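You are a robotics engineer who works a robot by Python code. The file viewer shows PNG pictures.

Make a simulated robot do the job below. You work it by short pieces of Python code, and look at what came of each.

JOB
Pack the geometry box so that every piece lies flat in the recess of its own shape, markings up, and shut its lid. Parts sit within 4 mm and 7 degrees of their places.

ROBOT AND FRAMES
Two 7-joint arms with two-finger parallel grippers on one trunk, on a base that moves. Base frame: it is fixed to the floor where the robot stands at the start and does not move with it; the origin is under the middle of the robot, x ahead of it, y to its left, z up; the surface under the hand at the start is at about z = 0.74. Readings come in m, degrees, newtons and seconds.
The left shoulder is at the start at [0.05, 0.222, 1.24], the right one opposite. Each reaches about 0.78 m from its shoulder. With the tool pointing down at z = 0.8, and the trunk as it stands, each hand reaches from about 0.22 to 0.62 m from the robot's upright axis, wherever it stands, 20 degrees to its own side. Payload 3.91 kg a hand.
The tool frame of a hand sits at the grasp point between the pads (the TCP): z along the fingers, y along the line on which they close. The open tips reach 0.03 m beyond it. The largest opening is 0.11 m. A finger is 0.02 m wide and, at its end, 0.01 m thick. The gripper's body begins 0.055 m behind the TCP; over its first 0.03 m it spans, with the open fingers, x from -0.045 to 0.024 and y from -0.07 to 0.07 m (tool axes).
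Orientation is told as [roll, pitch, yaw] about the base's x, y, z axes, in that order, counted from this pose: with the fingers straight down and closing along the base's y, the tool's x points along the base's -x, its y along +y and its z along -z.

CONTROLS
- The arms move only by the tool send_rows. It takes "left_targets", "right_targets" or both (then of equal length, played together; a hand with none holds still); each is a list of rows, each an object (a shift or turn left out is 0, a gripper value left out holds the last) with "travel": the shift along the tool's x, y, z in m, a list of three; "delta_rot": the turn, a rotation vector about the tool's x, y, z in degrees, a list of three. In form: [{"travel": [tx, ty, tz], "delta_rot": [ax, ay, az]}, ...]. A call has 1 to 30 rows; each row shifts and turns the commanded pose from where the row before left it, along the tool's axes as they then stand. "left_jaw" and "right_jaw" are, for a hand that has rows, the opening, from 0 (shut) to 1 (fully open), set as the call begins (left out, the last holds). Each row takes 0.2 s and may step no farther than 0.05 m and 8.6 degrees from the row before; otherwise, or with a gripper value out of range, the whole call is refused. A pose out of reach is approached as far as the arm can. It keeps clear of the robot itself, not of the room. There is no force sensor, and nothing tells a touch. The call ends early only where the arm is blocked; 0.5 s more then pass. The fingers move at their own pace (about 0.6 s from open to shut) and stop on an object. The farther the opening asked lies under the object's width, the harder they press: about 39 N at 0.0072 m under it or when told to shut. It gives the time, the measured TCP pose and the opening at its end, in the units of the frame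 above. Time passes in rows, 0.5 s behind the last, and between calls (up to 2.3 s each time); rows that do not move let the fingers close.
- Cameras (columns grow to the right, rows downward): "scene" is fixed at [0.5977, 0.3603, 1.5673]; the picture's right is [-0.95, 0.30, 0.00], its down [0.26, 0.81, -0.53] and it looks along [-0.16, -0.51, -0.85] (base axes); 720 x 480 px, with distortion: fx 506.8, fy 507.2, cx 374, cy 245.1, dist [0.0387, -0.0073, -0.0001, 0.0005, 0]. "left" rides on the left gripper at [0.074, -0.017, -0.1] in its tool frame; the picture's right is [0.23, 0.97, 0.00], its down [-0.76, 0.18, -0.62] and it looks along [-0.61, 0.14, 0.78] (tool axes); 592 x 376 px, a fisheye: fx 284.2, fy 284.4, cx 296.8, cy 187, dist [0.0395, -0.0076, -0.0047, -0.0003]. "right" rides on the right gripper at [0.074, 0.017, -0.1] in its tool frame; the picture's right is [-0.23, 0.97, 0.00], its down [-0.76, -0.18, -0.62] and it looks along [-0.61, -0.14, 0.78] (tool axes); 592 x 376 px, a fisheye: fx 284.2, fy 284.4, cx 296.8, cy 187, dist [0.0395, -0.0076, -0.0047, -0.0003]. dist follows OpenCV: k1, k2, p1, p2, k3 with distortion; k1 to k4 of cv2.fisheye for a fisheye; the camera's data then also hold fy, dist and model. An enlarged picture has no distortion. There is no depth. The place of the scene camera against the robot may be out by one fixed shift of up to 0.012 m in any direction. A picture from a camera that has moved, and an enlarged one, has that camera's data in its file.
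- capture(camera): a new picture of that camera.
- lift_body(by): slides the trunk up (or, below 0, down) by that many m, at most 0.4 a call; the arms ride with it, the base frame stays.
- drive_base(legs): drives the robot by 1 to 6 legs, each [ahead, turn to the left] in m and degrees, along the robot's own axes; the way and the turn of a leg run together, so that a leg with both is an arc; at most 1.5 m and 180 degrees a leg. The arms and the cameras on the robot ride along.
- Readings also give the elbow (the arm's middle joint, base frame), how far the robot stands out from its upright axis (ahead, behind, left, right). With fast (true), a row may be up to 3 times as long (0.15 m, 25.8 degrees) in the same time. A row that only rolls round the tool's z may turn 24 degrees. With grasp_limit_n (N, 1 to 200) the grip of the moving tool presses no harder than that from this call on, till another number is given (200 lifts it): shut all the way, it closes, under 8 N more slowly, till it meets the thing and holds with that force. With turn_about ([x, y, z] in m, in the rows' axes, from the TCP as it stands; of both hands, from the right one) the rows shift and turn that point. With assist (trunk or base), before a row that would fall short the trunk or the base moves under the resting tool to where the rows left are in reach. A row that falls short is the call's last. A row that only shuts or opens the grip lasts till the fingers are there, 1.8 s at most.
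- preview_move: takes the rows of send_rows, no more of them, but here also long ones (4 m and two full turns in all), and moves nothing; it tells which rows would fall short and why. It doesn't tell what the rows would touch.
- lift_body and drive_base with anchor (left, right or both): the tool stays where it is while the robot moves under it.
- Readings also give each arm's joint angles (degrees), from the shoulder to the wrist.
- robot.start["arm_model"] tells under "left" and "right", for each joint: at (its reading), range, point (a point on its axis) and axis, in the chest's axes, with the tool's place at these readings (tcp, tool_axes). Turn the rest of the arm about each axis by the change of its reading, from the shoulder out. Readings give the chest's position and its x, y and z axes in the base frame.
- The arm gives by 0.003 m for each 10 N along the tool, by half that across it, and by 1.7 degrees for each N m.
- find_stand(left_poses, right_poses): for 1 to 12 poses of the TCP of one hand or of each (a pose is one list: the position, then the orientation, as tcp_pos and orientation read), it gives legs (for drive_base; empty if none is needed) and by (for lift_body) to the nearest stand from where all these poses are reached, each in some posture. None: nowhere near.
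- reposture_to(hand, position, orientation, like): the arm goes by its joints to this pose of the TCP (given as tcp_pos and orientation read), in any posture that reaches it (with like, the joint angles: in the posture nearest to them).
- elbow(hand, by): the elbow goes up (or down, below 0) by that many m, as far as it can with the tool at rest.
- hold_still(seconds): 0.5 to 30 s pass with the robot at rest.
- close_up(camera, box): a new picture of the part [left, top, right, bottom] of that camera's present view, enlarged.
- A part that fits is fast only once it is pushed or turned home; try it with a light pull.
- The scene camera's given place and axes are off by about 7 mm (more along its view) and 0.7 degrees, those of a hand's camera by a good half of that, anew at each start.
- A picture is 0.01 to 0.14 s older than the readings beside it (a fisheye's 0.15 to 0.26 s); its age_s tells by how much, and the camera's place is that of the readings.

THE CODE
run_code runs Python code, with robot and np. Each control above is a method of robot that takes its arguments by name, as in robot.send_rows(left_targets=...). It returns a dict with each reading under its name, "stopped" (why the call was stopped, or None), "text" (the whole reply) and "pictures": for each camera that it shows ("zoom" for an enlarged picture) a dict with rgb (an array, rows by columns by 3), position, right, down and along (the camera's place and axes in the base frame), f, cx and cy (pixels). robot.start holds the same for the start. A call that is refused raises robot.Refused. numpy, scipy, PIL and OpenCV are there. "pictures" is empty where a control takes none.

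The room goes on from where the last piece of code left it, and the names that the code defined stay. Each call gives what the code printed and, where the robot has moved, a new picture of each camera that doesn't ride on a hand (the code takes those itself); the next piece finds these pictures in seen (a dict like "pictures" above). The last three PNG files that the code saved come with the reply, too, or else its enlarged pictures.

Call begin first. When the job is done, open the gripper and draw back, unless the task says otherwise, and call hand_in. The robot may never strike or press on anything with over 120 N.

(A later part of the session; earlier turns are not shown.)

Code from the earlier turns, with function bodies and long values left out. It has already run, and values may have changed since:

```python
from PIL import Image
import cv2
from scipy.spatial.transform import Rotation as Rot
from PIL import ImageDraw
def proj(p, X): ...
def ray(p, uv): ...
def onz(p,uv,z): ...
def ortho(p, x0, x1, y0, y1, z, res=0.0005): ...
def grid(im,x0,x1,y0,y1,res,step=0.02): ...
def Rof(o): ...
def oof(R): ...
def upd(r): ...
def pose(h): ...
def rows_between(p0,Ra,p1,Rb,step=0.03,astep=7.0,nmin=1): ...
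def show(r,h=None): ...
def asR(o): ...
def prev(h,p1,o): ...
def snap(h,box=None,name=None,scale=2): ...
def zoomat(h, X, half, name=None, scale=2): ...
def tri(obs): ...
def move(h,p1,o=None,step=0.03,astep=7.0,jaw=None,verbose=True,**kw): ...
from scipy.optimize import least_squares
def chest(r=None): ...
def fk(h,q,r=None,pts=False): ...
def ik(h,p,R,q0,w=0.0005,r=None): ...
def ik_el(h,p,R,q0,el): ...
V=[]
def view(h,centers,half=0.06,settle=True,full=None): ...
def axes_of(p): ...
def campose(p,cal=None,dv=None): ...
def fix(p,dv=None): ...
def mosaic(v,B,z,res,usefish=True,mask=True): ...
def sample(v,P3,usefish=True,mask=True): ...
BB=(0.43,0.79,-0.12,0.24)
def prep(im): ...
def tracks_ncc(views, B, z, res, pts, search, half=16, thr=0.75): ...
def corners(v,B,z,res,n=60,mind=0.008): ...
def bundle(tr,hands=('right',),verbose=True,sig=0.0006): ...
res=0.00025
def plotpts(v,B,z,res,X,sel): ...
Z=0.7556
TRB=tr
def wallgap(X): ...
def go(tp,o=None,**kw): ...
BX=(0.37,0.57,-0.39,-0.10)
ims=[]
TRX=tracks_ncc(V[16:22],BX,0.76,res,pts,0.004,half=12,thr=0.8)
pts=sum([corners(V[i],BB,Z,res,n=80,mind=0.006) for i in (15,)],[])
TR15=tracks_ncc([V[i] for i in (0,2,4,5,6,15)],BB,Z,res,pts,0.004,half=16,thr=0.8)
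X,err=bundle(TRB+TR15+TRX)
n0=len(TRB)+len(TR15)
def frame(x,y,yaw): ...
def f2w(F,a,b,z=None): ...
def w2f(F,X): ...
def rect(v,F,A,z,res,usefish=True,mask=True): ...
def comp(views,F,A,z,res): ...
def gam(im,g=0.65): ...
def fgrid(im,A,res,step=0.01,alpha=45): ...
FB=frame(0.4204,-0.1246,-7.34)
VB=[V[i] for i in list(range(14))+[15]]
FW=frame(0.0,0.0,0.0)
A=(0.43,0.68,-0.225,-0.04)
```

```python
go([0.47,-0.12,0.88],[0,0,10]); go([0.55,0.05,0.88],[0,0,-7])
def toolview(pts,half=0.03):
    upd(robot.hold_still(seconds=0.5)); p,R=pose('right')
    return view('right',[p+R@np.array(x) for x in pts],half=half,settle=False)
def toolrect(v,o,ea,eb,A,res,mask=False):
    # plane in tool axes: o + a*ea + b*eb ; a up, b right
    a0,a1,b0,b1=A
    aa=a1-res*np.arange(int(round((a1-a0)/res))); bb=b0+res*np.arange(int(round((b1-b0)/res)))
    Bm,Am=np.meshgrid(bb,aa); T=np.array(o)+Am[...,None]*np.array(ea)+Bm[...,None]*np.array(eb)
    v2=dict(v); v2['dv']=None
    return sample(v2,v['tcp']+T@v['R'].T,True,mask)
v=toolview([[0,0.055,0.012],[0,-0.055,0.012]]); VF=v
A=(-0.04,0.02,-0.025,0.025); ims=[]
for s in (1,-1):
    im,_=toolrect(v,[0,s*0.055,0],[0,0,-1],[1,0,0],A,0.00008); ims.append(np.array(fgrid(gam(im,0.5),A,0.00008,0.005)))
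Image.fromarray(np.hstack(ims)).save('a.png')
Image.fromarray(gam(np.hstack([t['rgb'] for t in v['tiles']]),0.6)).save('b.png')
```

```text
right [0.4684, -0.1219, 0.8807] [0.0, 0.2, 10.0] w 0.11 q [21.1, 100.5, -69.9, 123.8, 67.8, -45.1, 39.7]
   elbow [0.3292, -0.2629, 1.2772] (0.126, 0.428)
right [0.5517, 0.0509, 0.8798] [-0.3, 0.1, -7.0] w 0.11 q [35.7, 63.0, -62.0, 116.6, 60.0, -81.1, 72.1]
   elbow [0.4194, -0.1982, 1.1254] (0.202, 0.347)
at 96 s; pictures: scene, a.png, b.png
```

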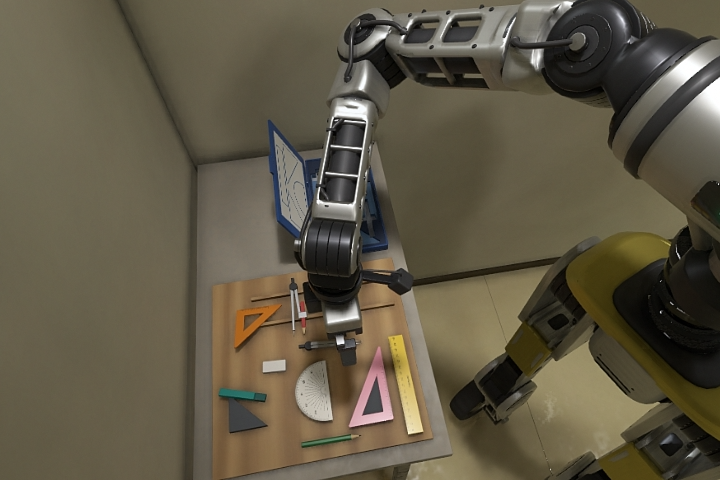

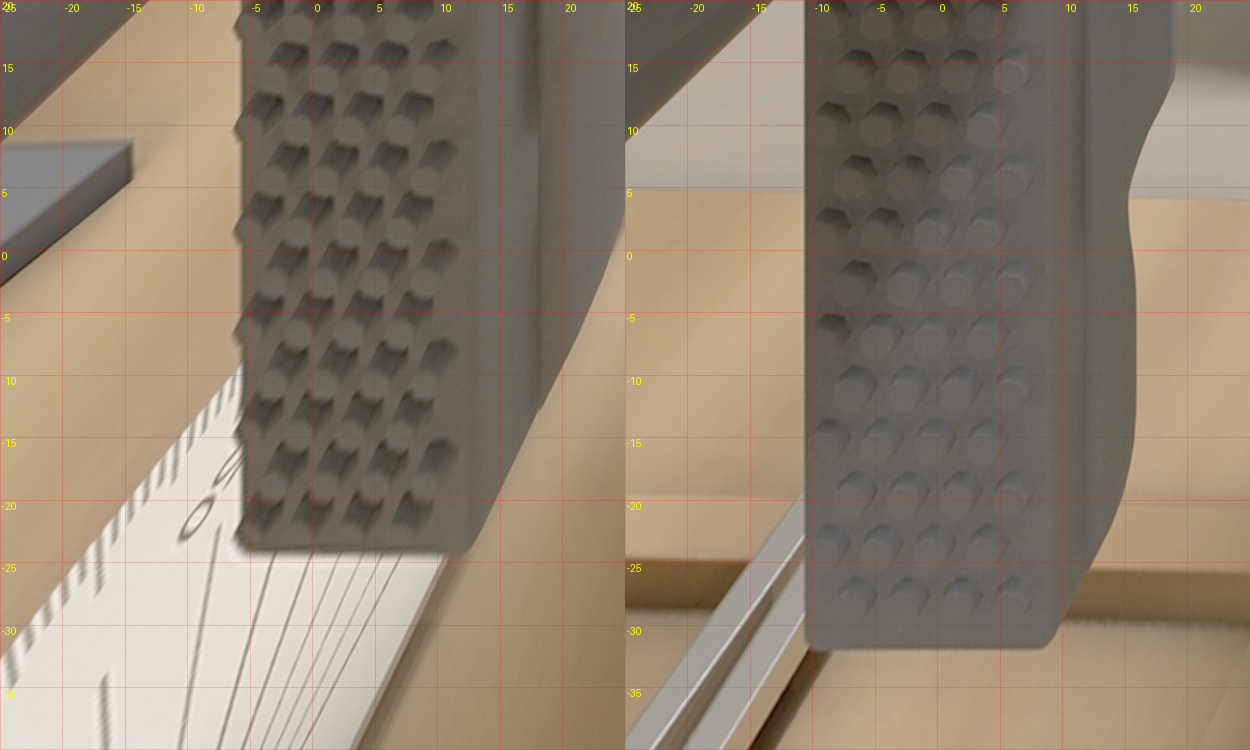

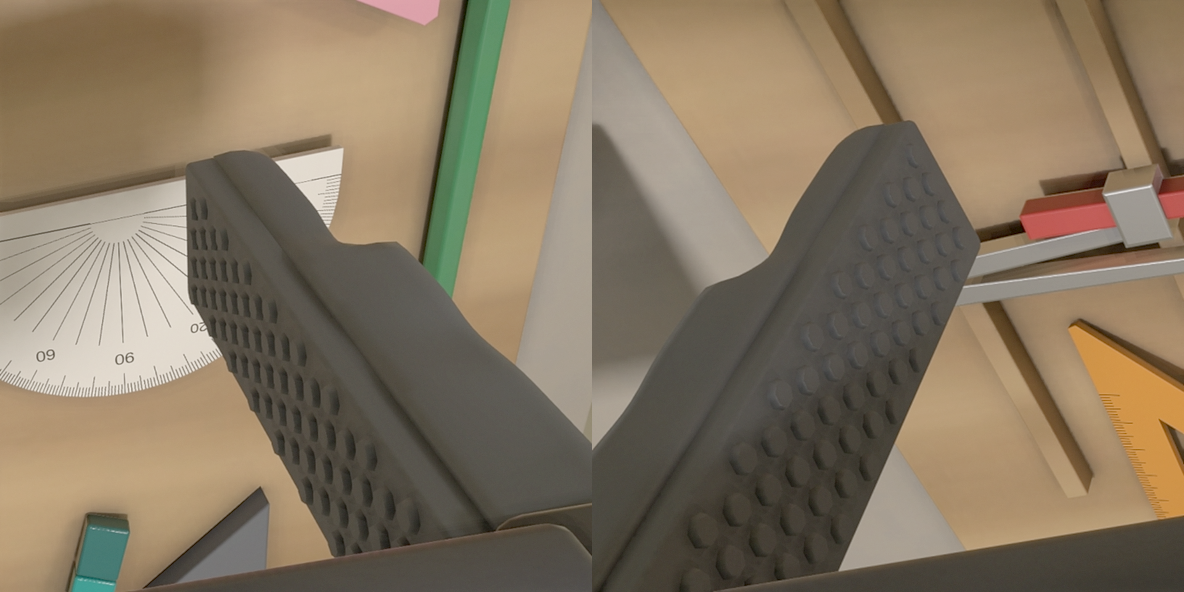

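```python
def jaw(w,n=4,h='right',**kw):
    r=upd(robot.send_rows(**{h+'_targets':[{'travel':[0,0,0]}]*n,h+'_jaw':float(np.clip(w/0.11,0,1))},**kw))
    return r[h+'_grip_width']
VJ=[VF]
for w in (0.08,0.055,0.025,0.010,0.0):
    ww=jaw(w); v=toolview([[0,w/2,0.02],[0,-w/2,0.02]] if w>0.03 else [[0,0,0.02]],half=0.028); VJ.append(v); print(w,ww,v['w'],v['tcp'])
T=[t['rgb'] for v in VJ[1:] for t in v['tiles']]; print(len(T))
Image.fromarray(gam(np.vstack([np.hstack(T[:2]),np.hstack(T[2:4])]),0.6)).save('a.png')
Image.fromarray(gam(np.hstack(T[4:7]),0.6)).save('b.png')
```

```text
0.08 0.0798 0.0798 [0.5515 0.0507 0.8796]
0.055 0.0551 0.0551 [0.5514 0.0507 0.8796]
0.025 0.0249 0.0249 [0.5514 0.0507 0.8796]
0.01 0.01 0.01 [0.5514 0.0507 0.8796]
0.0 0.0 0.0 [0.5515 0.0507 0.8796]
7
at 104 s; pictures: scene, a.png, b.png
```

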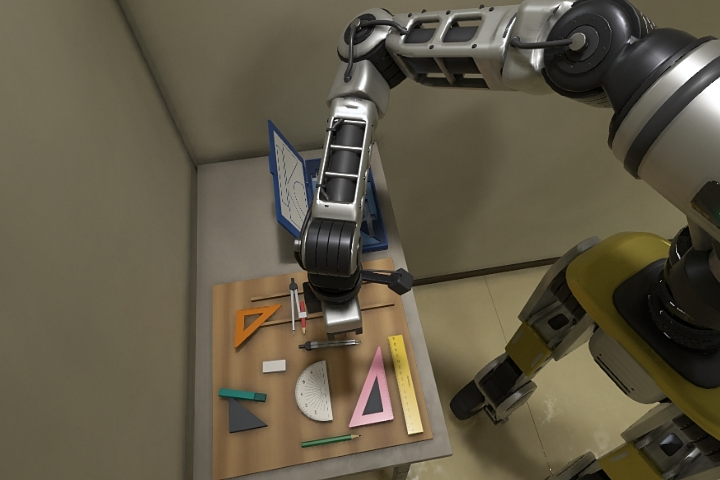

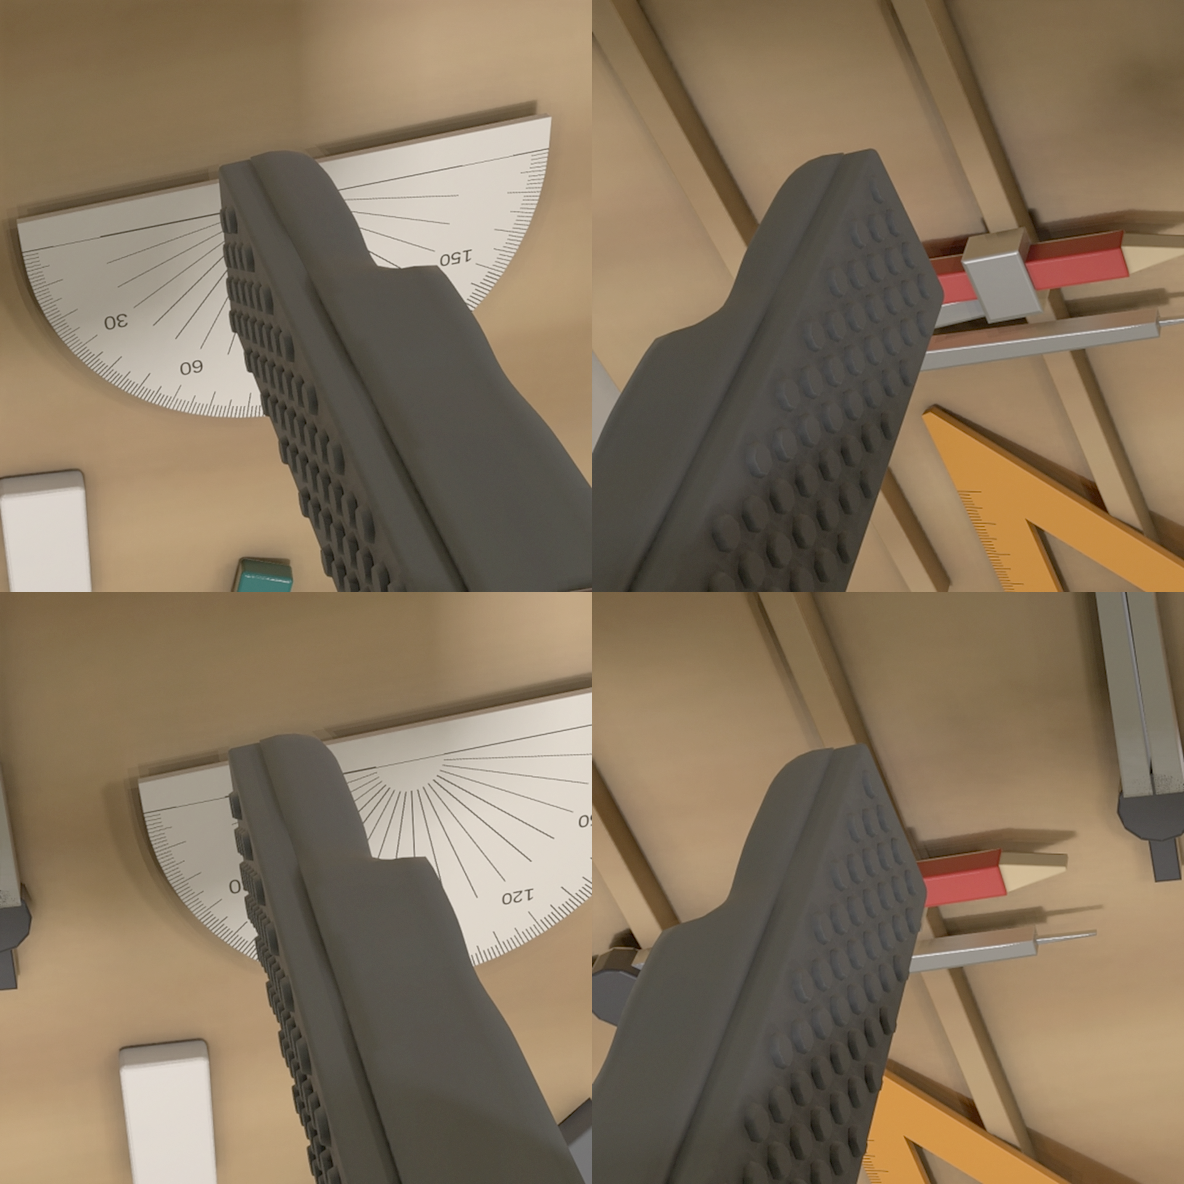

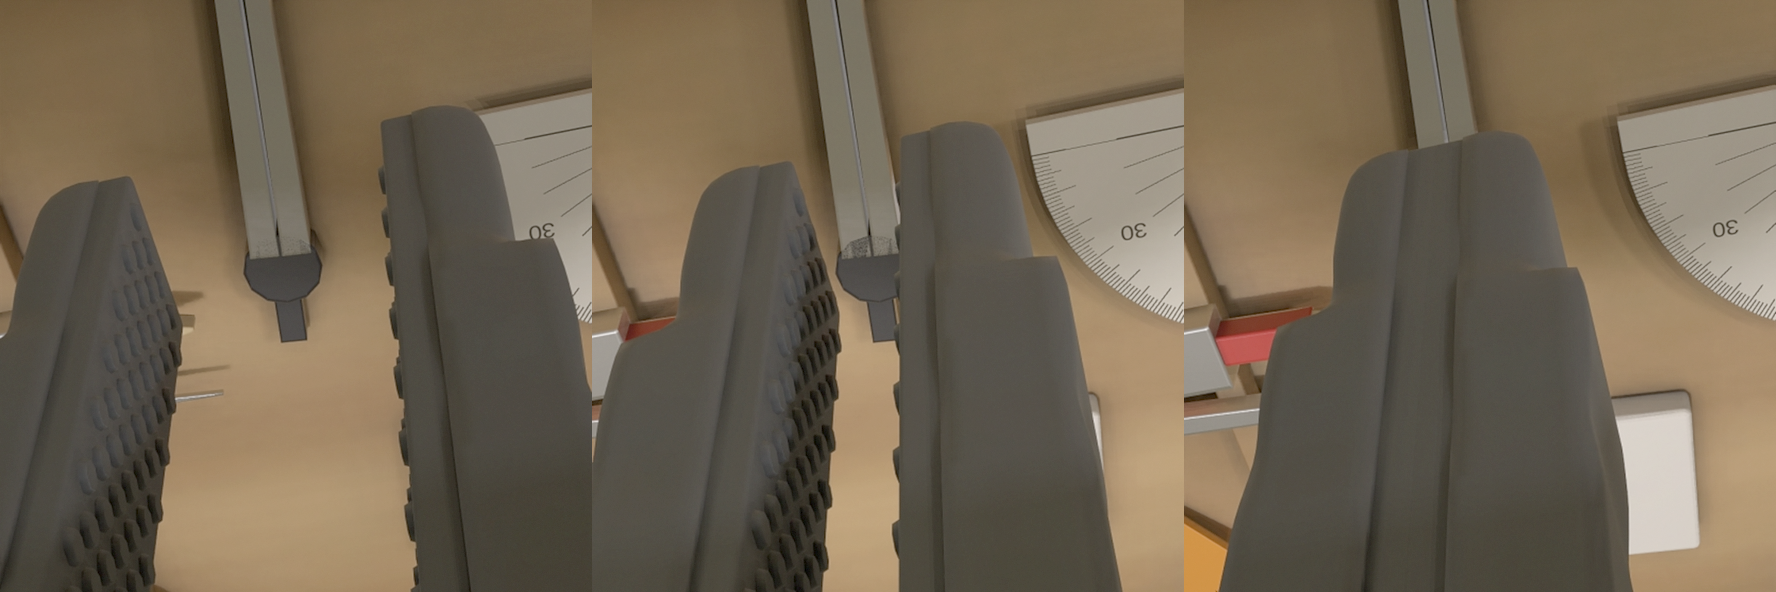

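```python
def tooltile(v,i):
    t=fix(v['tiles'][i]); q=dict(t); R=v['R']
    q['position']=R.T@(t['position']-v['tcp'])
    for k in ('right','down','along'): q[k]=R.T@t[k]
    return q
def ftri(s,lst):
    obs=[]
    for j,i,uv in lst:
        q=tooltile(VJ[j],i); q['position']=q['position']-np.array([0,s*VJ[j]['w']/2,0]); obs.append((q,uv))
    X,e=tri(obs); return X*1000,e
print(tooltile(VJ[0],0)['position'],tooltile(VJ[3],0)['position'])
print('+front',ftri(1,[(0,0,(187,164)),(1,0,(219,165)),(2,0,(230,156)),(3,0,(381,121)),(4,0,(309,137))]))
print('-front',ftri(-1,[(0,1,(322,120)),(1,1,(283,148)),(2,1,(272,151)),(3,0,(131,176)),(4,0,(199,161))]))
print('-back',ftri(-1,[(0,1,(388,243)),(1,1,(352,298)),(2,1,(335,301)),(3,0,(182,322))]))
print('+step',ftri(1,[(0,0,(398,241)),(1,0,(437,266)),(2,0,(427,265)),(3,0,(553,238)),(4,0,(466,256)),(5,0,(393,267))]))
```

```text
[ 0.0732  0.0222 -0.1029] [ 0.0731  0.0222 -0.1029]
+front (array([ 9.1305,  2.0225, 31.1393]), [0.06, 0.15, 0.1, 0.07, 0.13])
-front (array([ 8.7809,  0.1738, 31.5899]), [0.08, 0.12, 0.04, 0.08, 0.02])
-back (array([-9.9527,  0.4418, 30.68  ]), [0.19, 0.43, 0.23, 0.45])
+step (array([10.3445, 15.2586,  0.2618]), [0.21, 0.02, 0.14, 0.31, 0.49, 0.71])
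at 104 s; pictures: none, as the robot has not moved
```

```python
GC=np.array([-0.0005,0.0011,0.0312])   # centre between the fingertips, tool frame
jaw(0.06)
A=(-0.012,0.142,-0.012,0.245)
fgrid(gam(comp(V[16:22],FB,A,0.758,0.000167),0.55),A,0.000167).save('a.png')
# sharpness against height for some edges
def sharp(A,zs):
    out=[]
    for z in zs:
        g=np.log(cv2.cvtColor(comp(V[16:22],FB,A,z,0.0001),cv2.COLOR_RGB2GRAY).astype(np.float32)+5); g=cv2.GaussianBlur(g,(0,0),1)
        out.append(round(float(np.mean((cv2.Sobel(g,-1,1,0)**2+cv2.Sobel(g,-1,0,1)**2)**1.5))*1000,1))
    return out
zs=np.arange(0.7535,0.7612,0.0005); print(np.round(zs*1000-700,1))
print('blue',sharp((0.070,0.080,0.148,0.172),zs))
print('dark',sharp((0.072,0.088,0.078,0.090),zs))
print('rim',sharp((-0.006,0.003,-0.006,0.02),zs))
```

```text
[53.5 54.  54.5 55.  55.5 56.  56.5 57.  57.5 58.  58.5 59.  59.5 60.  60.5 61. ]
blue [24.4, 30.2, 48.7, 68.9, 59.3, 35.2, 21.0, 16.8, 15.7, 13.9, 12.6, 12.0, 11.7, 11.1, 10.3, 9.4]
dark [23.9, 26.6, 33.1, 46.1, 60.2, 72.9, 88.8, 112.7, 137.6, 140.9, 97.6, 51.6, 32.9, 29.5, 25.6, 20.5]
rim [21.5, 23.3, 26.3, 26.4, 24.0, 21.1, 20.1, 22.1, 34.0, 80.2, 208.6, 420.2, 517.4, 346.0, 164.6, 80.5]
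at 105 s; pictures: scene, a.png
```

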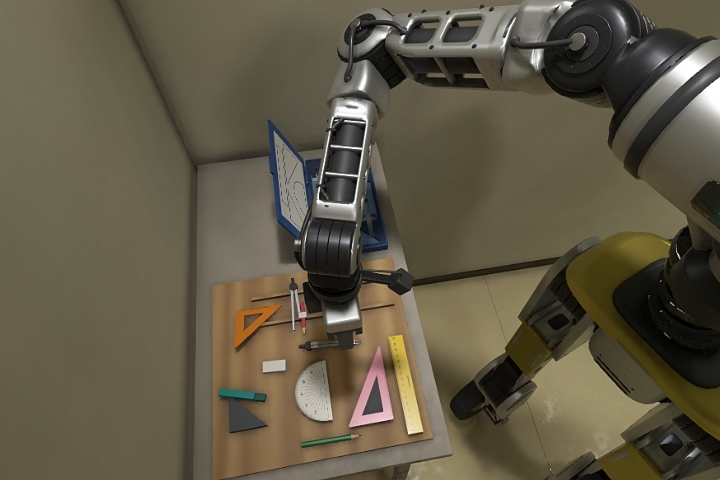

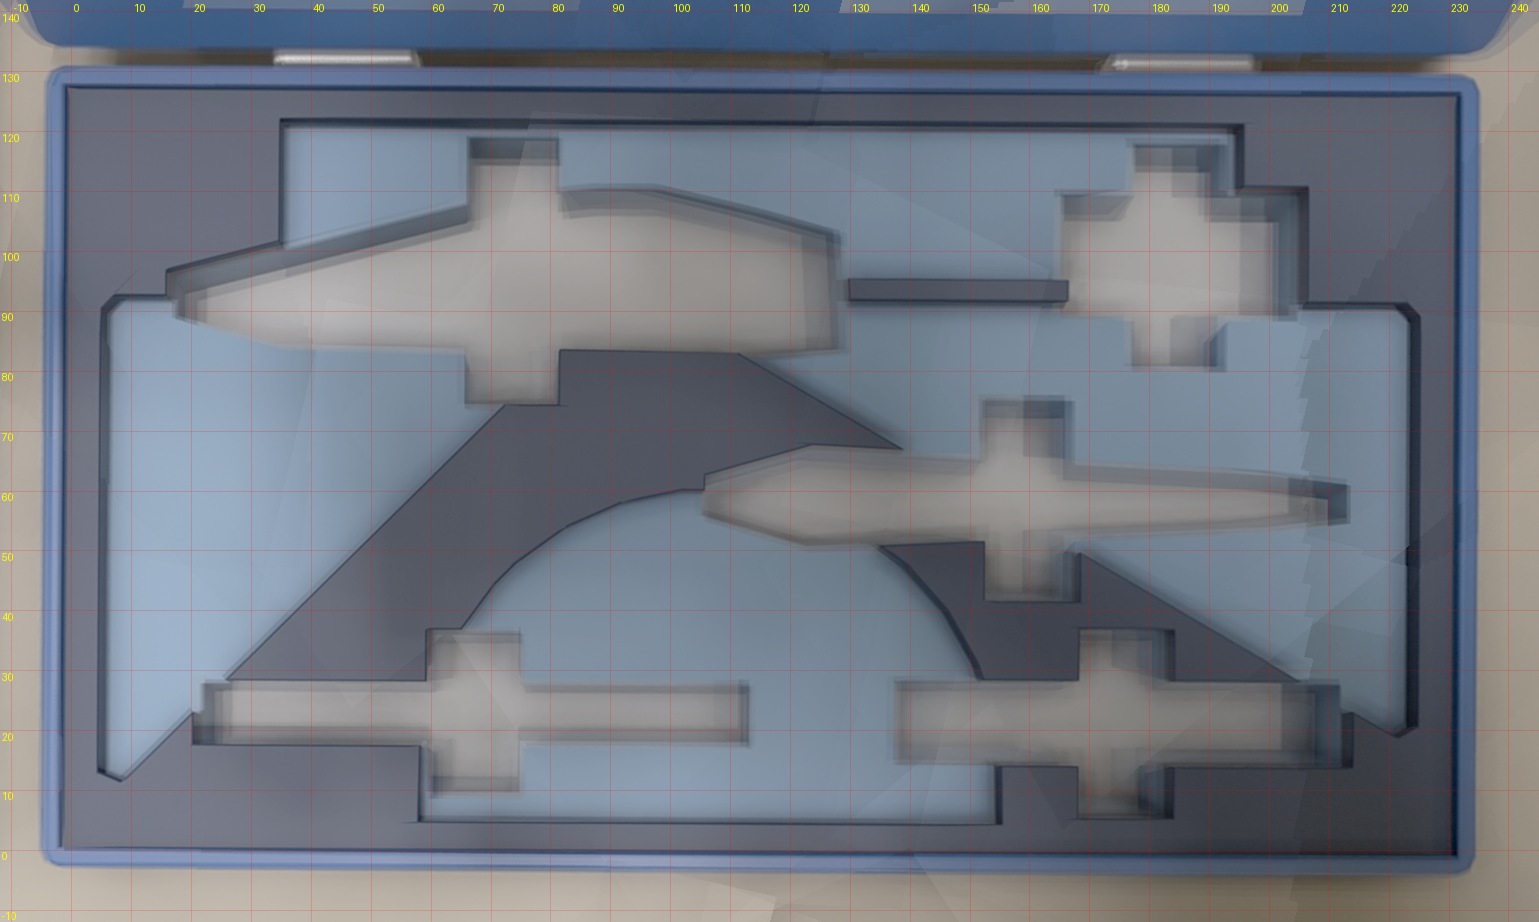

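```python
from scipy.ndimage import gaussian_filter1d
def segs_of(pts,closed=False):
    pts=[np.array(p,float) for p in pts]
    return [np.array([pts[i],pts[(i+1)%len(pts)]]) for i in range(len(pts)-(0 if closed else 1))]
def esamp(segs,sp=0.002,end=0.001):
    P=[];T=[];I=[];U=[]
    for k,s in enumerate(segs):
        L=np.linalg.norm(s[1]-s[0]); t=(s[1]-s[0])/L; e=min(end,L/2); n=max(1,int((L-2*e)/sp))
        for u in e+(np.arange(n)+0.5)*(L-2*e)/n: P.append(s[0]+t*u);T.append(t);I.append(k);U.append(u/L)
    return np.array(P),np.array(T),np.array(I),np.array(U)
def occluded(v,P):
    # points hidden by the fingers or the gripper's body
    c,_=campose(v['fish']); R=v['R']; dv=v.get('dv'); tcp=v['tcp']
    c=R.T@(c-tcp)
    if dv is not None: R=Rot.from_rotvec(dv[3:]).as_matrix()@R; tcp=tcp+dv[:3]
    Q=(P-tcp)@R; w=v['w']/2; D=Q-c; hid=np.zeros(len(P),bool)
    bxs=[([-0.045,-0.075,-0.1],[0.0265,0.075,-0.052])]
    for s in (1,-1):
        for (z0,z1,th) in ((0.0,0.032,0.0115),(-0.06,0.002,0.019)):
            ys=sorted([GC[1]+s*(w-0.0005),GC[1]+s*(w+th)]); bxs.append(([-0.0115,ys[0],z0],[0.0115,ys[1],z1]))
    for lo,hi in bxs:
        t1=(np.array(lo)-c)/D; t2=(np.array(hi)-c)/D
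        tn=np.minimum(t1,t2).max(1); tf=np.maximum(t1,t2).min(1); hid|=(tn<tf)&(tn<1)&(tf>0)
    return hid
def emeas(v,P,T,r,up=(0,0,1),thr=0.06,usefish=False):
    N=np.cross(up,T); N/=np.linalg.norm(N,axis=1,keepdims=True)
    ds=0.00005; ss=np.arange(-r-0.0004,r+0.0004+ds/2,ds); ts=np.linspace(-0.0007,0.0007,5)
    G=P[:,None,None,:]+ts[None,:,None,None]*T[:,None,None,:]+ss[None,None,:,None]*N[:,None,None,:]
    im,ok=sample(v,G.reshape(-1,len(ss),3),usefish,False)
    im=np.log(im.reshape(len(P),5,len(ss),3).astype(float).mean(1)+12); ok=ok.reshape(len(P),-1).all(1)|usefish
    if v['hand']=='right': ok&=~occluded(v,P)
    g=np.linalg.norm(gaussian_filter1d(im,3.0,axis=1,order=1,mode='nearest'),axis=2)*3.0*2.5/np.sqrt(3)
    gw=g*np.exp(-0.5*(ss/(r*0.8))**2); pk=(g[:,1:-1]>=g[:,:-2])&(g[:,1:-1]>g[:,2:])&(np.abs(ss[1:-1])<=r)
    gw=np.where(pk,gw[:,1:-1],0); j=gw.argmax(1)+1; i=np.arange(len(P))
    ok&=(gw.max(1)>0)&(g[i,j]>thr)
    s=ss[j]+ds*0.5*(g[i,j-1]-g[i,j+1])/np.minimum(g[i,j-1]-2*g[i,j]+g[i,j+1],-1e-9)
    return s,ok,N,g[i,j]
def refine_model(views,segs,r=0.0006,its=2,up=(0,0,1)):
    segs=[s.copy() for s in segs]
    for it in range(its):
        P,T,I,U=esamp(segs,0.001); SS=[];OK=[]
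        for v in views:
            s,ok,N,_=emeas(v,P,T,r,up); SS.append(s);OK.append(ok)
        SS=np.array(SS);OK=np.array(OK); out=[]
        for k in range(len(segs)):
            m=OK&(I==k)[None]; 
            if m.sum()<4: out.append(-1); continue
            u=np.broadcast_to(U,SS.shape)[m]; s=SS[m]; L=np.linalg.norm(segs[k][1]-segs[k][0])
            f=least_squares(lambda x: np.r_[(x[0]+x[1]*(u-0.5)-s)/0.0001,x[1]/(0.01*L)],[np.median(s),0],loss='cauchy',x_scale=1e-4)
            n=N[I==k][0]; segs[k][0]+=n*(f.x[0]-f.x[1]/2); segs[k][1]+=n*(f.x[0]+f.x[1]/2); out.append(round(float(np.median(np.abs(f.fun[:-1])))*0.1,2))
        r*=0.6
    return segs,out
def localize(v,segs,rs=(0.0025,0.0012,0.0006,0.0004),pri=(0.001,0.003),up=(0,0,1),verbose=True,sp=0.002,keep=None,init=None):
    v['dv']=np.zeros(6) if init is None else np.array(init,float); P,T,I,U=esamp(segs,sp)
    if keep is not None: m=keep(P); P,T,I,U=P[m],T[m],I[m],U[m]
    pr=np.array([pri[0]]*3+[pri[1]]*3) if len(pri)==2 else np.array(pri)
    for r in rs:
        s,ok,N,g=emeas(v,P,T,r,up); c,C=campose(v['fish'],None,v['dv']); D=((P+s[:,None]*N-c)@C)[ok]; Pk,Tk=P[ok],T[ok]
        sg=max(r/5,0.00008)
        def resid(dv):
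            c,C=campose(v['fish'],None,dv); n=np.cross(D@C.T,Tk); n/=np.linalg.norm(n,axis=1,keepdims=True); return np.sum(n*(Pk-c),1)
        def f(dv):
            e=resid(dv)/sg; return np.r_[np.sign(e)*np.sqrt(np.log1p(e*e))*0.6,dv/pr]
        so=least_squares(f,v['dv'],x_scale=pr); v['dv']=so.x
    e=resid(v['dv']); v['q']=(int(ok.sum()),float(np.mean(np.abs(e)<0.00015)))
    if verbose: print('loc',v['id'],'n',ok.sum(),'of',len(P),'inl %.2f'%v['q'][1],'dp',np.round(v['dv'][:3]*1000,2),'dr',np.round(np.degrees(v['dv'][3:]),2),'sd',np.round(np.sqrt(np.diag(np.linalg.inv(so.jac.T@so.jac)))[:3]*1000,2))
    return v['dv']
def truepose(v):
    dv=v['dv']; return v['tcp']+dv[:3],Rot.from_rotvec(dv[3:]).as_matrix()@v['R']
def bpx(pts,z): return [f2w(FB,(142-r*0.167)/1000,(c*0.167-12)/1000,z) for c,r in pts]
def bmm(pts,z): return [f2w(FB,a/1000,b/1000,z) for b,a in pts]
ZD,ZBL,ZR=0.7578,0.7551,0.7599
DARK=[[(166,296),(166,269),(279,240),(280,119),(1245,124),(1244,187),(1309,187),(1308,302),(1408,302),(1421,315),(1418,726),(1399,737),(1354,713)],
 [(1353,713),(1353,768),(1174,767),(1174,819),(1078,818),(1078,766),(1002,766),(1002,825),(419,822),(419,745),(192,745),(192,713),(121,781),(97,772),(101,309),(116,295),(166,295)],
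 [(849,279),(1068,281),(1068,302),(848,300),(849,279)],
 [(225,680),(505,405),(559,405),(560,350),(738,353),(903,449),(811,444),(704,474),(704,490),(680,490),(620,503),(564,527),(513,563),(490,590),(462,629),(426,629),(426,681),(225,680)],
 [(881,545),(985,541),(984,601),(1080,602),(1080,553),(1299,682),(1174,681),(1175,629),(1079,628),(1078,680),(984,679),(948,608),(908,564),(881,545)]]
BLUE=[[(35.5,102.2),(65.75,109.4),(65.75,120.7),(81.4,120.6),(81.5,111.25),(87.5,111.75),(98.5,111.75),(129.1,104),(129.4,96)],[(129.6,91.5),(129.9,83.9),(117.5,82.9)],[(15.9,92),(15.9,90),(34.4,84.75),(65.6,84.3),(65.6,74.6),(71,74.6)],
 [(65,36.8),(74.9,36.8),(74.9,28),(113.75,27.75),(113.6,17.4),(74.8,17.6),(74.8,9),(59.1,9.1),(59.1,17)],
 [(105.8,59.5),(105.75,55.75),(123.5,50.6),(134,51.0)],[(140,67),(152.6,66.2),(152.6,76.1),(168.3,76.1),(168.3,65.3),(202.5,63.4),(214.9,61.75),(214.9,55.4),(202.5,54),(168.3,52.5)],
 [(151,28.4),(138.25,28.5),(138.1,14.4),(154,14.3)],[(206,28),(213.6,28),(213.6,24)],
 [(166.5,96),(166.5,110.9),(178.5,110.9),(178.6,119.5),(194.2,119.4)],[(166.4,89.75),(178.4,89.7),(178.4,81.1),(194.1,81),(194.1,89.6),(206.25,89.5)]]
SD=sum([segs_of(bpx(p,ZD)) for p in DARK],[]); SBL=sum([segs_of(bmm(p,ZBL)) for p in BLUE],[])
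SR=segs_of(bmm([(0,0),(231,-1.3),(231.8,126.2),(0.8,127.5)],ZR),True)
BOXV=V[16:22]
SD,q1=refine_model(BOXV,SD,0.0005); SBL,q2=refine_model(BOXV,SBL,0.0005); SR,q3=refine_model(BOXV,SR,0.0008)
print(q1);print(q2);print(q3)
for s in SR: print(np.round(w2f(FB,s)[:,::-1]*1000,2).tolist())
SBOX=SD+SBL+SR
for v in BOXV:
    d0=v['dv'].copy(); localize(v,SBOX); print('      was',np.round(d0[:3]*1000,2),np.round(np.degrees(d0[3:]),2))
```

```text
[0.01, 0.01, 0.01, 0.04, 0.04, 0.04, 0.06, 0.04, -1, 0.04, -1, 0.04, 0.03, 0.07, 0.01, 0.08, 0.05, 0.08, 0.04, 0.04, 0.02, 0.03, 0.02, 0.02, 0.03, 0.03, 0.03, 0.02, 0.09, 0.09, 0.07, 0.02, 0.03, 0.02, 0.08, 0.04, 0.07, 0.08, 0.11, 0.03, 0.08, 0.11, 0.08, 0.03, 0.09, 0.09, 0.03, 0.04, 0.07, 0.08, 0.04, 0.06, 0.03, 0.05, 0.1, 0.02, 0.05, 0.03, 0.11, 0.04, 0.03, 0.05]
[0.04, 0.06, 0.01, 0.06, 0.04, 0.04, 0.07, 0.03, 0.03, 0.02, 0.08, 0.03, 0.03, 0.04, 0.02, 0.03, 0.03, 0.03, 0.07, 0.02, 0.05, 0.03, 0.04, 0.05, 0.04, 0.03, 0.03, 0.04, 0.02, 0.04, 0.02, 0.03, 0.03, 0.01, 0.02, 0.02, 0.06, 0.03, 0.04, -1, 0.02, 0.02, 0.03, 0.02, 0.03, 0.02, 0.04, 0.03, 0.02]
[0.06, 0.01, 0.03, 0.13]
[[0.0, 0.51], [231.0, -0.86]]
[[230.9, -1.3], [231.77, 126.2]]
[[231.8, 125.65], [0.8, 127.13]]
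[[0.23, 127.5], [-0.66, 0.0]]
loc 16 n 814 of 1174 inl 0.92 dp [-0.35 -0.48  0.34] dr [ 0.01 -0.14 -0.04] sd [0.1  0.05 0.04]
      was [-0.05 -0.32  0.33] [-0.05 -0.02 -0.09]
loc 17 n 861 of 1174 inl 0.93 dp [ 0.47 -0.06 -0.45] dr [0.19 0.1  0.01] sd [0.08 0.06 0.03]
      was [ 0.25  0.14 -0.57] [0.08 0.01 0.02]
loc 18 n 926 of 1174 inl 0.96 dp [-0.18 -0.28  0.21] dr [-0.04  0.07  0.05] sd [0.06 0.05 0.03]
      was [-0.21 -0.17  0.17] [-0.08  0.05  0.05]
loc 19 n 969 of 1174 inl 0.91 dp [ 0.08  0.23 -0.06] dr [-0.09  0.02 -0.04] sd [0.04 0.05 0.03]
      was [ 0.01  0.15 -0.03] [-0.05 -0.01 -0.01]
loc 20 n 990 of 1174 inl 0.89 dp [-0.57  0.59  0.  ] dr [ 0.01 -0.03  0.03] sd [0.05 0.05 0.03]
      was [-0.4   0.43  0.04] [0.07 0.05 0.06]
loc 21 n 697 of 1174 inl 0.96 dp [ 0.41 -0.32 -0.01] dr [ 0.05 -0.08  0.02] sd [0.08 0.08 0.03]
      was [ 0.4  -0.23  0.06] [-0.02 -0.08 -0.03]
at 105 s; pictures: none, as the robot has not moved
```

```python
for it in range(2):
    SD,_=refine_model(BOXV,SD,0.0003); SBL,_=refine_model(BOXV,SBL,0.0003); SR,_=refine_model(BOXV,SR,0.0003); SBOX=SD+SBL+SR
    for v in BOXV: localize(v,SBOX,verbose=it==1,pri=(0.0005,0.002))
def px2(pts,z): return [np.array([0.68-r*0.0002,0.225-c*0.0002,z]) for c,r in pts]
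def px3(pts,z): return [np.array([0.70-r*0.00016,0.07-c*0.00016,z]) for c,r in pts]
M={}
M['ruler']=segs_of(px2([(60,904),(853,1010),(837,1129),(44,1023)],0.7558),True)
M['pink']=segs_of(px2([(245,495),(258,490),(797,902),(791,917),(207,839),(201,831)],0.7557),True)+segs_of(px2([(301,611),(569,817),(279,778)],0.7557),True)
an=np.radians(np.linspace(-7.66,172.34,19))
M['prot']=segs_of(px2([(340,386),(816,450)]+[(582+240*np.cos(a),388-240*np.sin(a)) for a in an],0.7556),True)
for k in ('ruler','pink','prot'):
    M[k],q=refine_model(VB,M[k],0.0004); print(k,q)
def lineint(s,t):
    d=s[1]-s[0]; e=t[1]-t[0]; u=np.linalg.lstsq(np.c_[d[:2],-e[:2]],(t[0]-s[0])[:2],rcond=None)[0][0]; return s[0]+u*d
def poly(segs): 
    out=[]
    for i in range(len(segs)):
        X=lineint(segs[i-1],segs[i]); m=(segs[i-1][1]+segs[i][0])/2
        out.append(X if np.linalg.norm(X-m)<0.001 else m)
    return np.array(out)
pr=poly(M['ruler']); print(pr,np.linalg.norm(pr-np.roll(pr,1,0),axis=1))
pr=poly(M['pink'][:6]); print(pr,np.linalg.norm(pr-np.roll(pr,1,0),axis=1))
A1=(0.625,0.775,-0.14,0.085)
for n,i in (('a.png',11),('b.png',13),('c.png',12)):
    fgrid(gam(rect(V[i],FW,A1,0.755,0.00016)[0],0.8),A1,0.00016).save(n)
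```

```text
loc 16 n 813 of 1174 inl 0.91 dp [-0.32 -0.51  0.37] dr [ 0.03 -0.12 -0.04] sd [0.09 0.05 0.04]
loc 17 n 861 of 1174 inl 0.95 dp [ 0.44 -0.06 -0.42] dr [0.2  0.09 0.01] sd [0.08 0.05 0.03]
loc 18 n 925 of 1174 inl 0.95 dp [-0.21 -0.27  0.23] dr [-0.04  0.06  0.05] sd [0.06 0.05 0.03]
loc 19 n 969 of 1174 inl 0.93 dp [ 0.05  0.24 -0.04] dr [-0.09  0.01 -0.05] sd [0.04 0.05 0.03]
loc 20 n 988 of 1174 inl 0.91 dp [-0.59  0.65 -0.04] dr [-0.01 -0.05  0.02] sd [0.05 0.05 0.03]
loc 21 n 697 of 1174 inl 0.96 dp [ 0.45 -0.32  0.04] dr [ 0.06 -0.05  0.04] sd [0.07 0.07 0.03]
ruler [0.08, 0.03, 0.03, 0.05]
pink [0.03, 0.07, 0.05, 0.06, 0.06, 0.05, 0.05, 0.05, 0.07]
prot [0.07, 0.03, 0.04, 0.03, 0.05, 0.06, 0.05, 0.05, 0.05, 0.07, 0.06, 0.05, 0.04, 0.05, 0.06, 0.06, 0.05, 0.05, 0.03, 0.05, 0.03]
[[0.4992 0.2131 0.7558]
 [0.4781 0.0548 0.7558]
 [0.4544 0.0579 0.7558]
 [0.4755 0.2163 0.7558]] [0.0239 0.1598 0.0239 0.1598]
[[0.5812 0.1761 0.7557]
 [0.5822 0.1736 0.7557]
 [0.4994 0.0659 0.7557]
 [0.4967 0.0669 0.7557]
 [0.5124 0.1839 0.7557]
 [0.5139 0.185  0.7557]] [0.0678 0.0027 0.1358 0.0029 0.118  0.0019]
at 105 s; pictures: a.png, b.png, c.png
```

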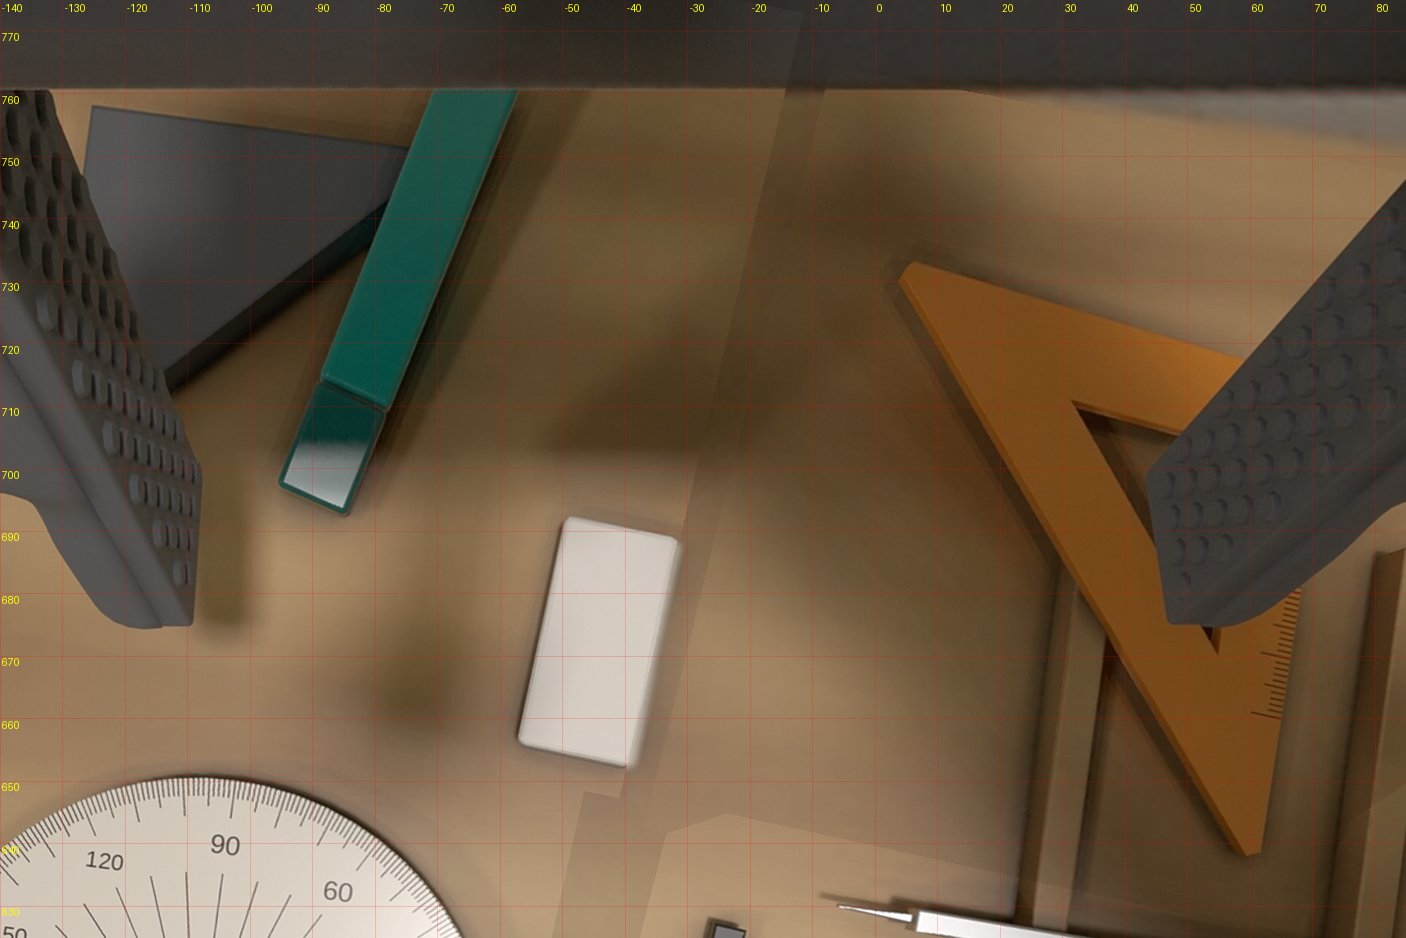

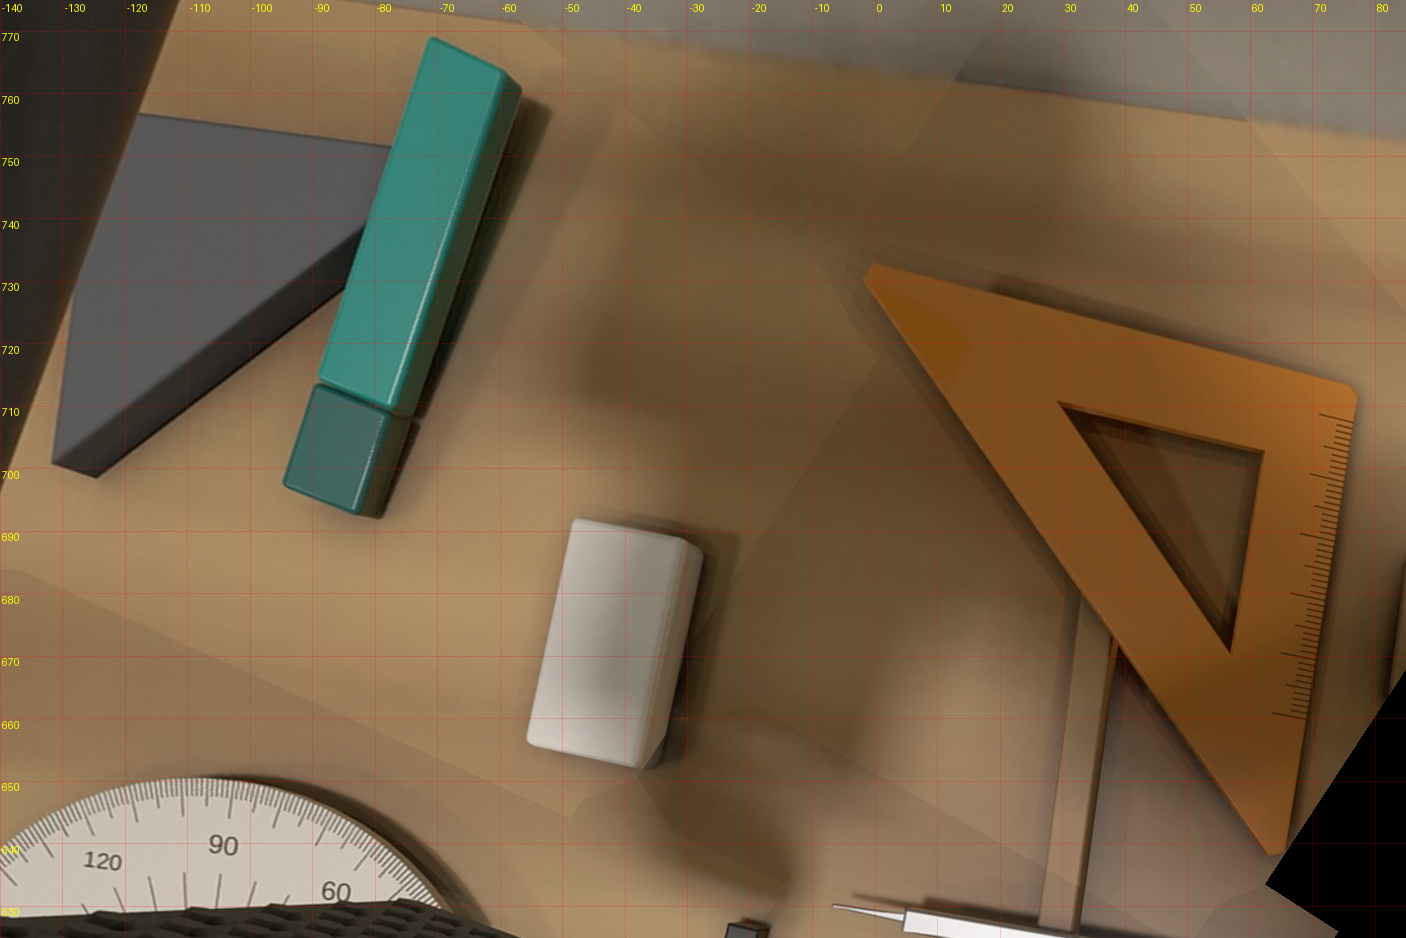

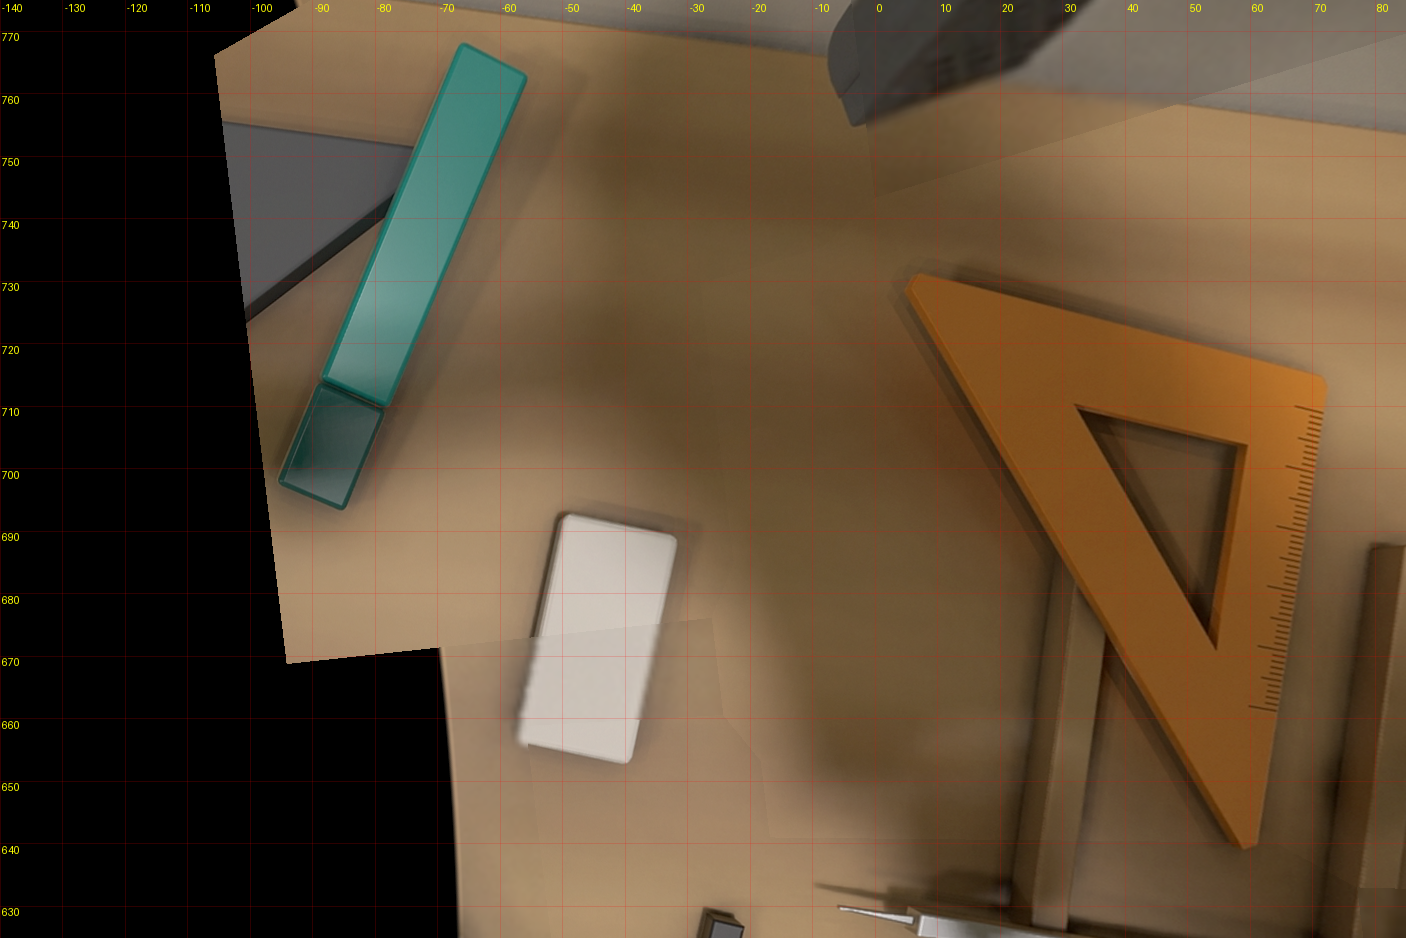

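```python
def rtri(lst,F,A,z,res):
    Am=np.zeros((3,3)); b=np.zeros(3); L=[]
    for i,(c,r) in lst:
        X=f2w(F,A[1]-r*res,A[2]+c*res,z); o,_=campose(V[i]['fish'],None,V[i].get('dv')); d=X-o; d/=np.linalg.norm(d); Mx=np.eye(3)-np.outer(d,d); Am+=Mx; b+=Mx@o; L.append((Mx,o))
    X=np.linalg.solve(Am,b); print(np.round(X*1000,1),[round(float(np.linalg.norm(Mx@(X-o)))*1000,2) for Mx,o in L]); return X
f=lambda l: rtri(l,FW,A1,0.755,0.00016)
print('case')
CS=[f([(13,(431,37)),(12,(462,43))]),f([(13,(503,70)),(12,(527,76))]),f([(11,(347,514)),(13,(355,514)),(12,(345,510))]),f([(11,(279,484)),(13,(283,485)),(12,(279,483))])]
print('orange')
OR=[f([(11,(914,262)),(13,(874,264)),(12,(917,273))]),f([(13,(1351,385)),(12,(1321,374))]),f([(13,(1358,398)),(12,(1327,385))]),f([(11,(1260,852)),(13,(1284,852)),(12,(1256,846))]),f([(11,(1246,855)),(13,(1268,855)),(12,(1243,849))]),f([(11,(902,275)),(13,(863,278)),(12,(906,287))])]
OH=[f([(11,(1071,400)),(13,(1058,401)),(12,(1075,404))]),f([(13,(1264,451)),(12,(1247,445))]),f([(11,(1218,654)),(13,(1231,654)),(12,(1216,650))])]
print('eraser')
ER=[f([(11,(566,516)),(13,(573,518)),(12,(564,512))]),f([(11,(680,540)),(13,(686,539)),(12,(678,537))]),f([(11,(630,768)),(13,(637,768)),(12,(629,765))]),f([(11,(517,742)),(13,(526,743)),(12,(517,742))])]
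print('riser top/bottom'); f([(11,(92,106)),(0,(92,106))]) if False else None
A2=(0.51,0.645,-0.06,0.12)
for n,i in (('a.png',5),('b.png',12),('c.png',15)):
    fgrid(gam(rect(V[i],FW,A2,0.755,0.00015)[0],0.8),A2,0.00015).save(n)
```

```text
case
[764.7  66.5 762. ] [0.13, 0.13]
[760.4  56.2 760.4] [0.01, 0.01]
[693.5  84.9 752.6] [0.12, 0.09, 0.15]
[697.8  95.5 754. ] [0.06, 0.1, 0.06]
orange
[728.4  -2.9 764.7] [0.26, 0.23, 0.2]
[716.5 -76.8 747.6] [0.24, 0.24]
[714.6 -78.  747.2] [0.37, 0.37]
[638.7 -65.5 748.4] [0.08, 0.08, 0.15]
[638.2 -62.9 749. ] [0.06, 0.04, 0.08]
[726.3  -1.1 764.7] [0.25, 0.27, 0.11]
[709.6 -29.9 758.7] [0.14, 0.12, 0.14]
[704.3 -62.3 750.9] [0.12, 0.12]
[670.9 -56.9 751.5] [0.01, 0.0, 0.01]
eraser
[693.   49.4 752.8] [0.12, 0.3, 0.28]
[689.2  31.  753.2] [0.14, 0.06, 0.09]
[652.3  39.  753.1] [0.04, 0.05, 0.09]
[656.3  57.1 752.9] [0.21, 0.08, 0.2]
riser top/bottom
at 105 s; pictures: a.png, b.png, c.png
```

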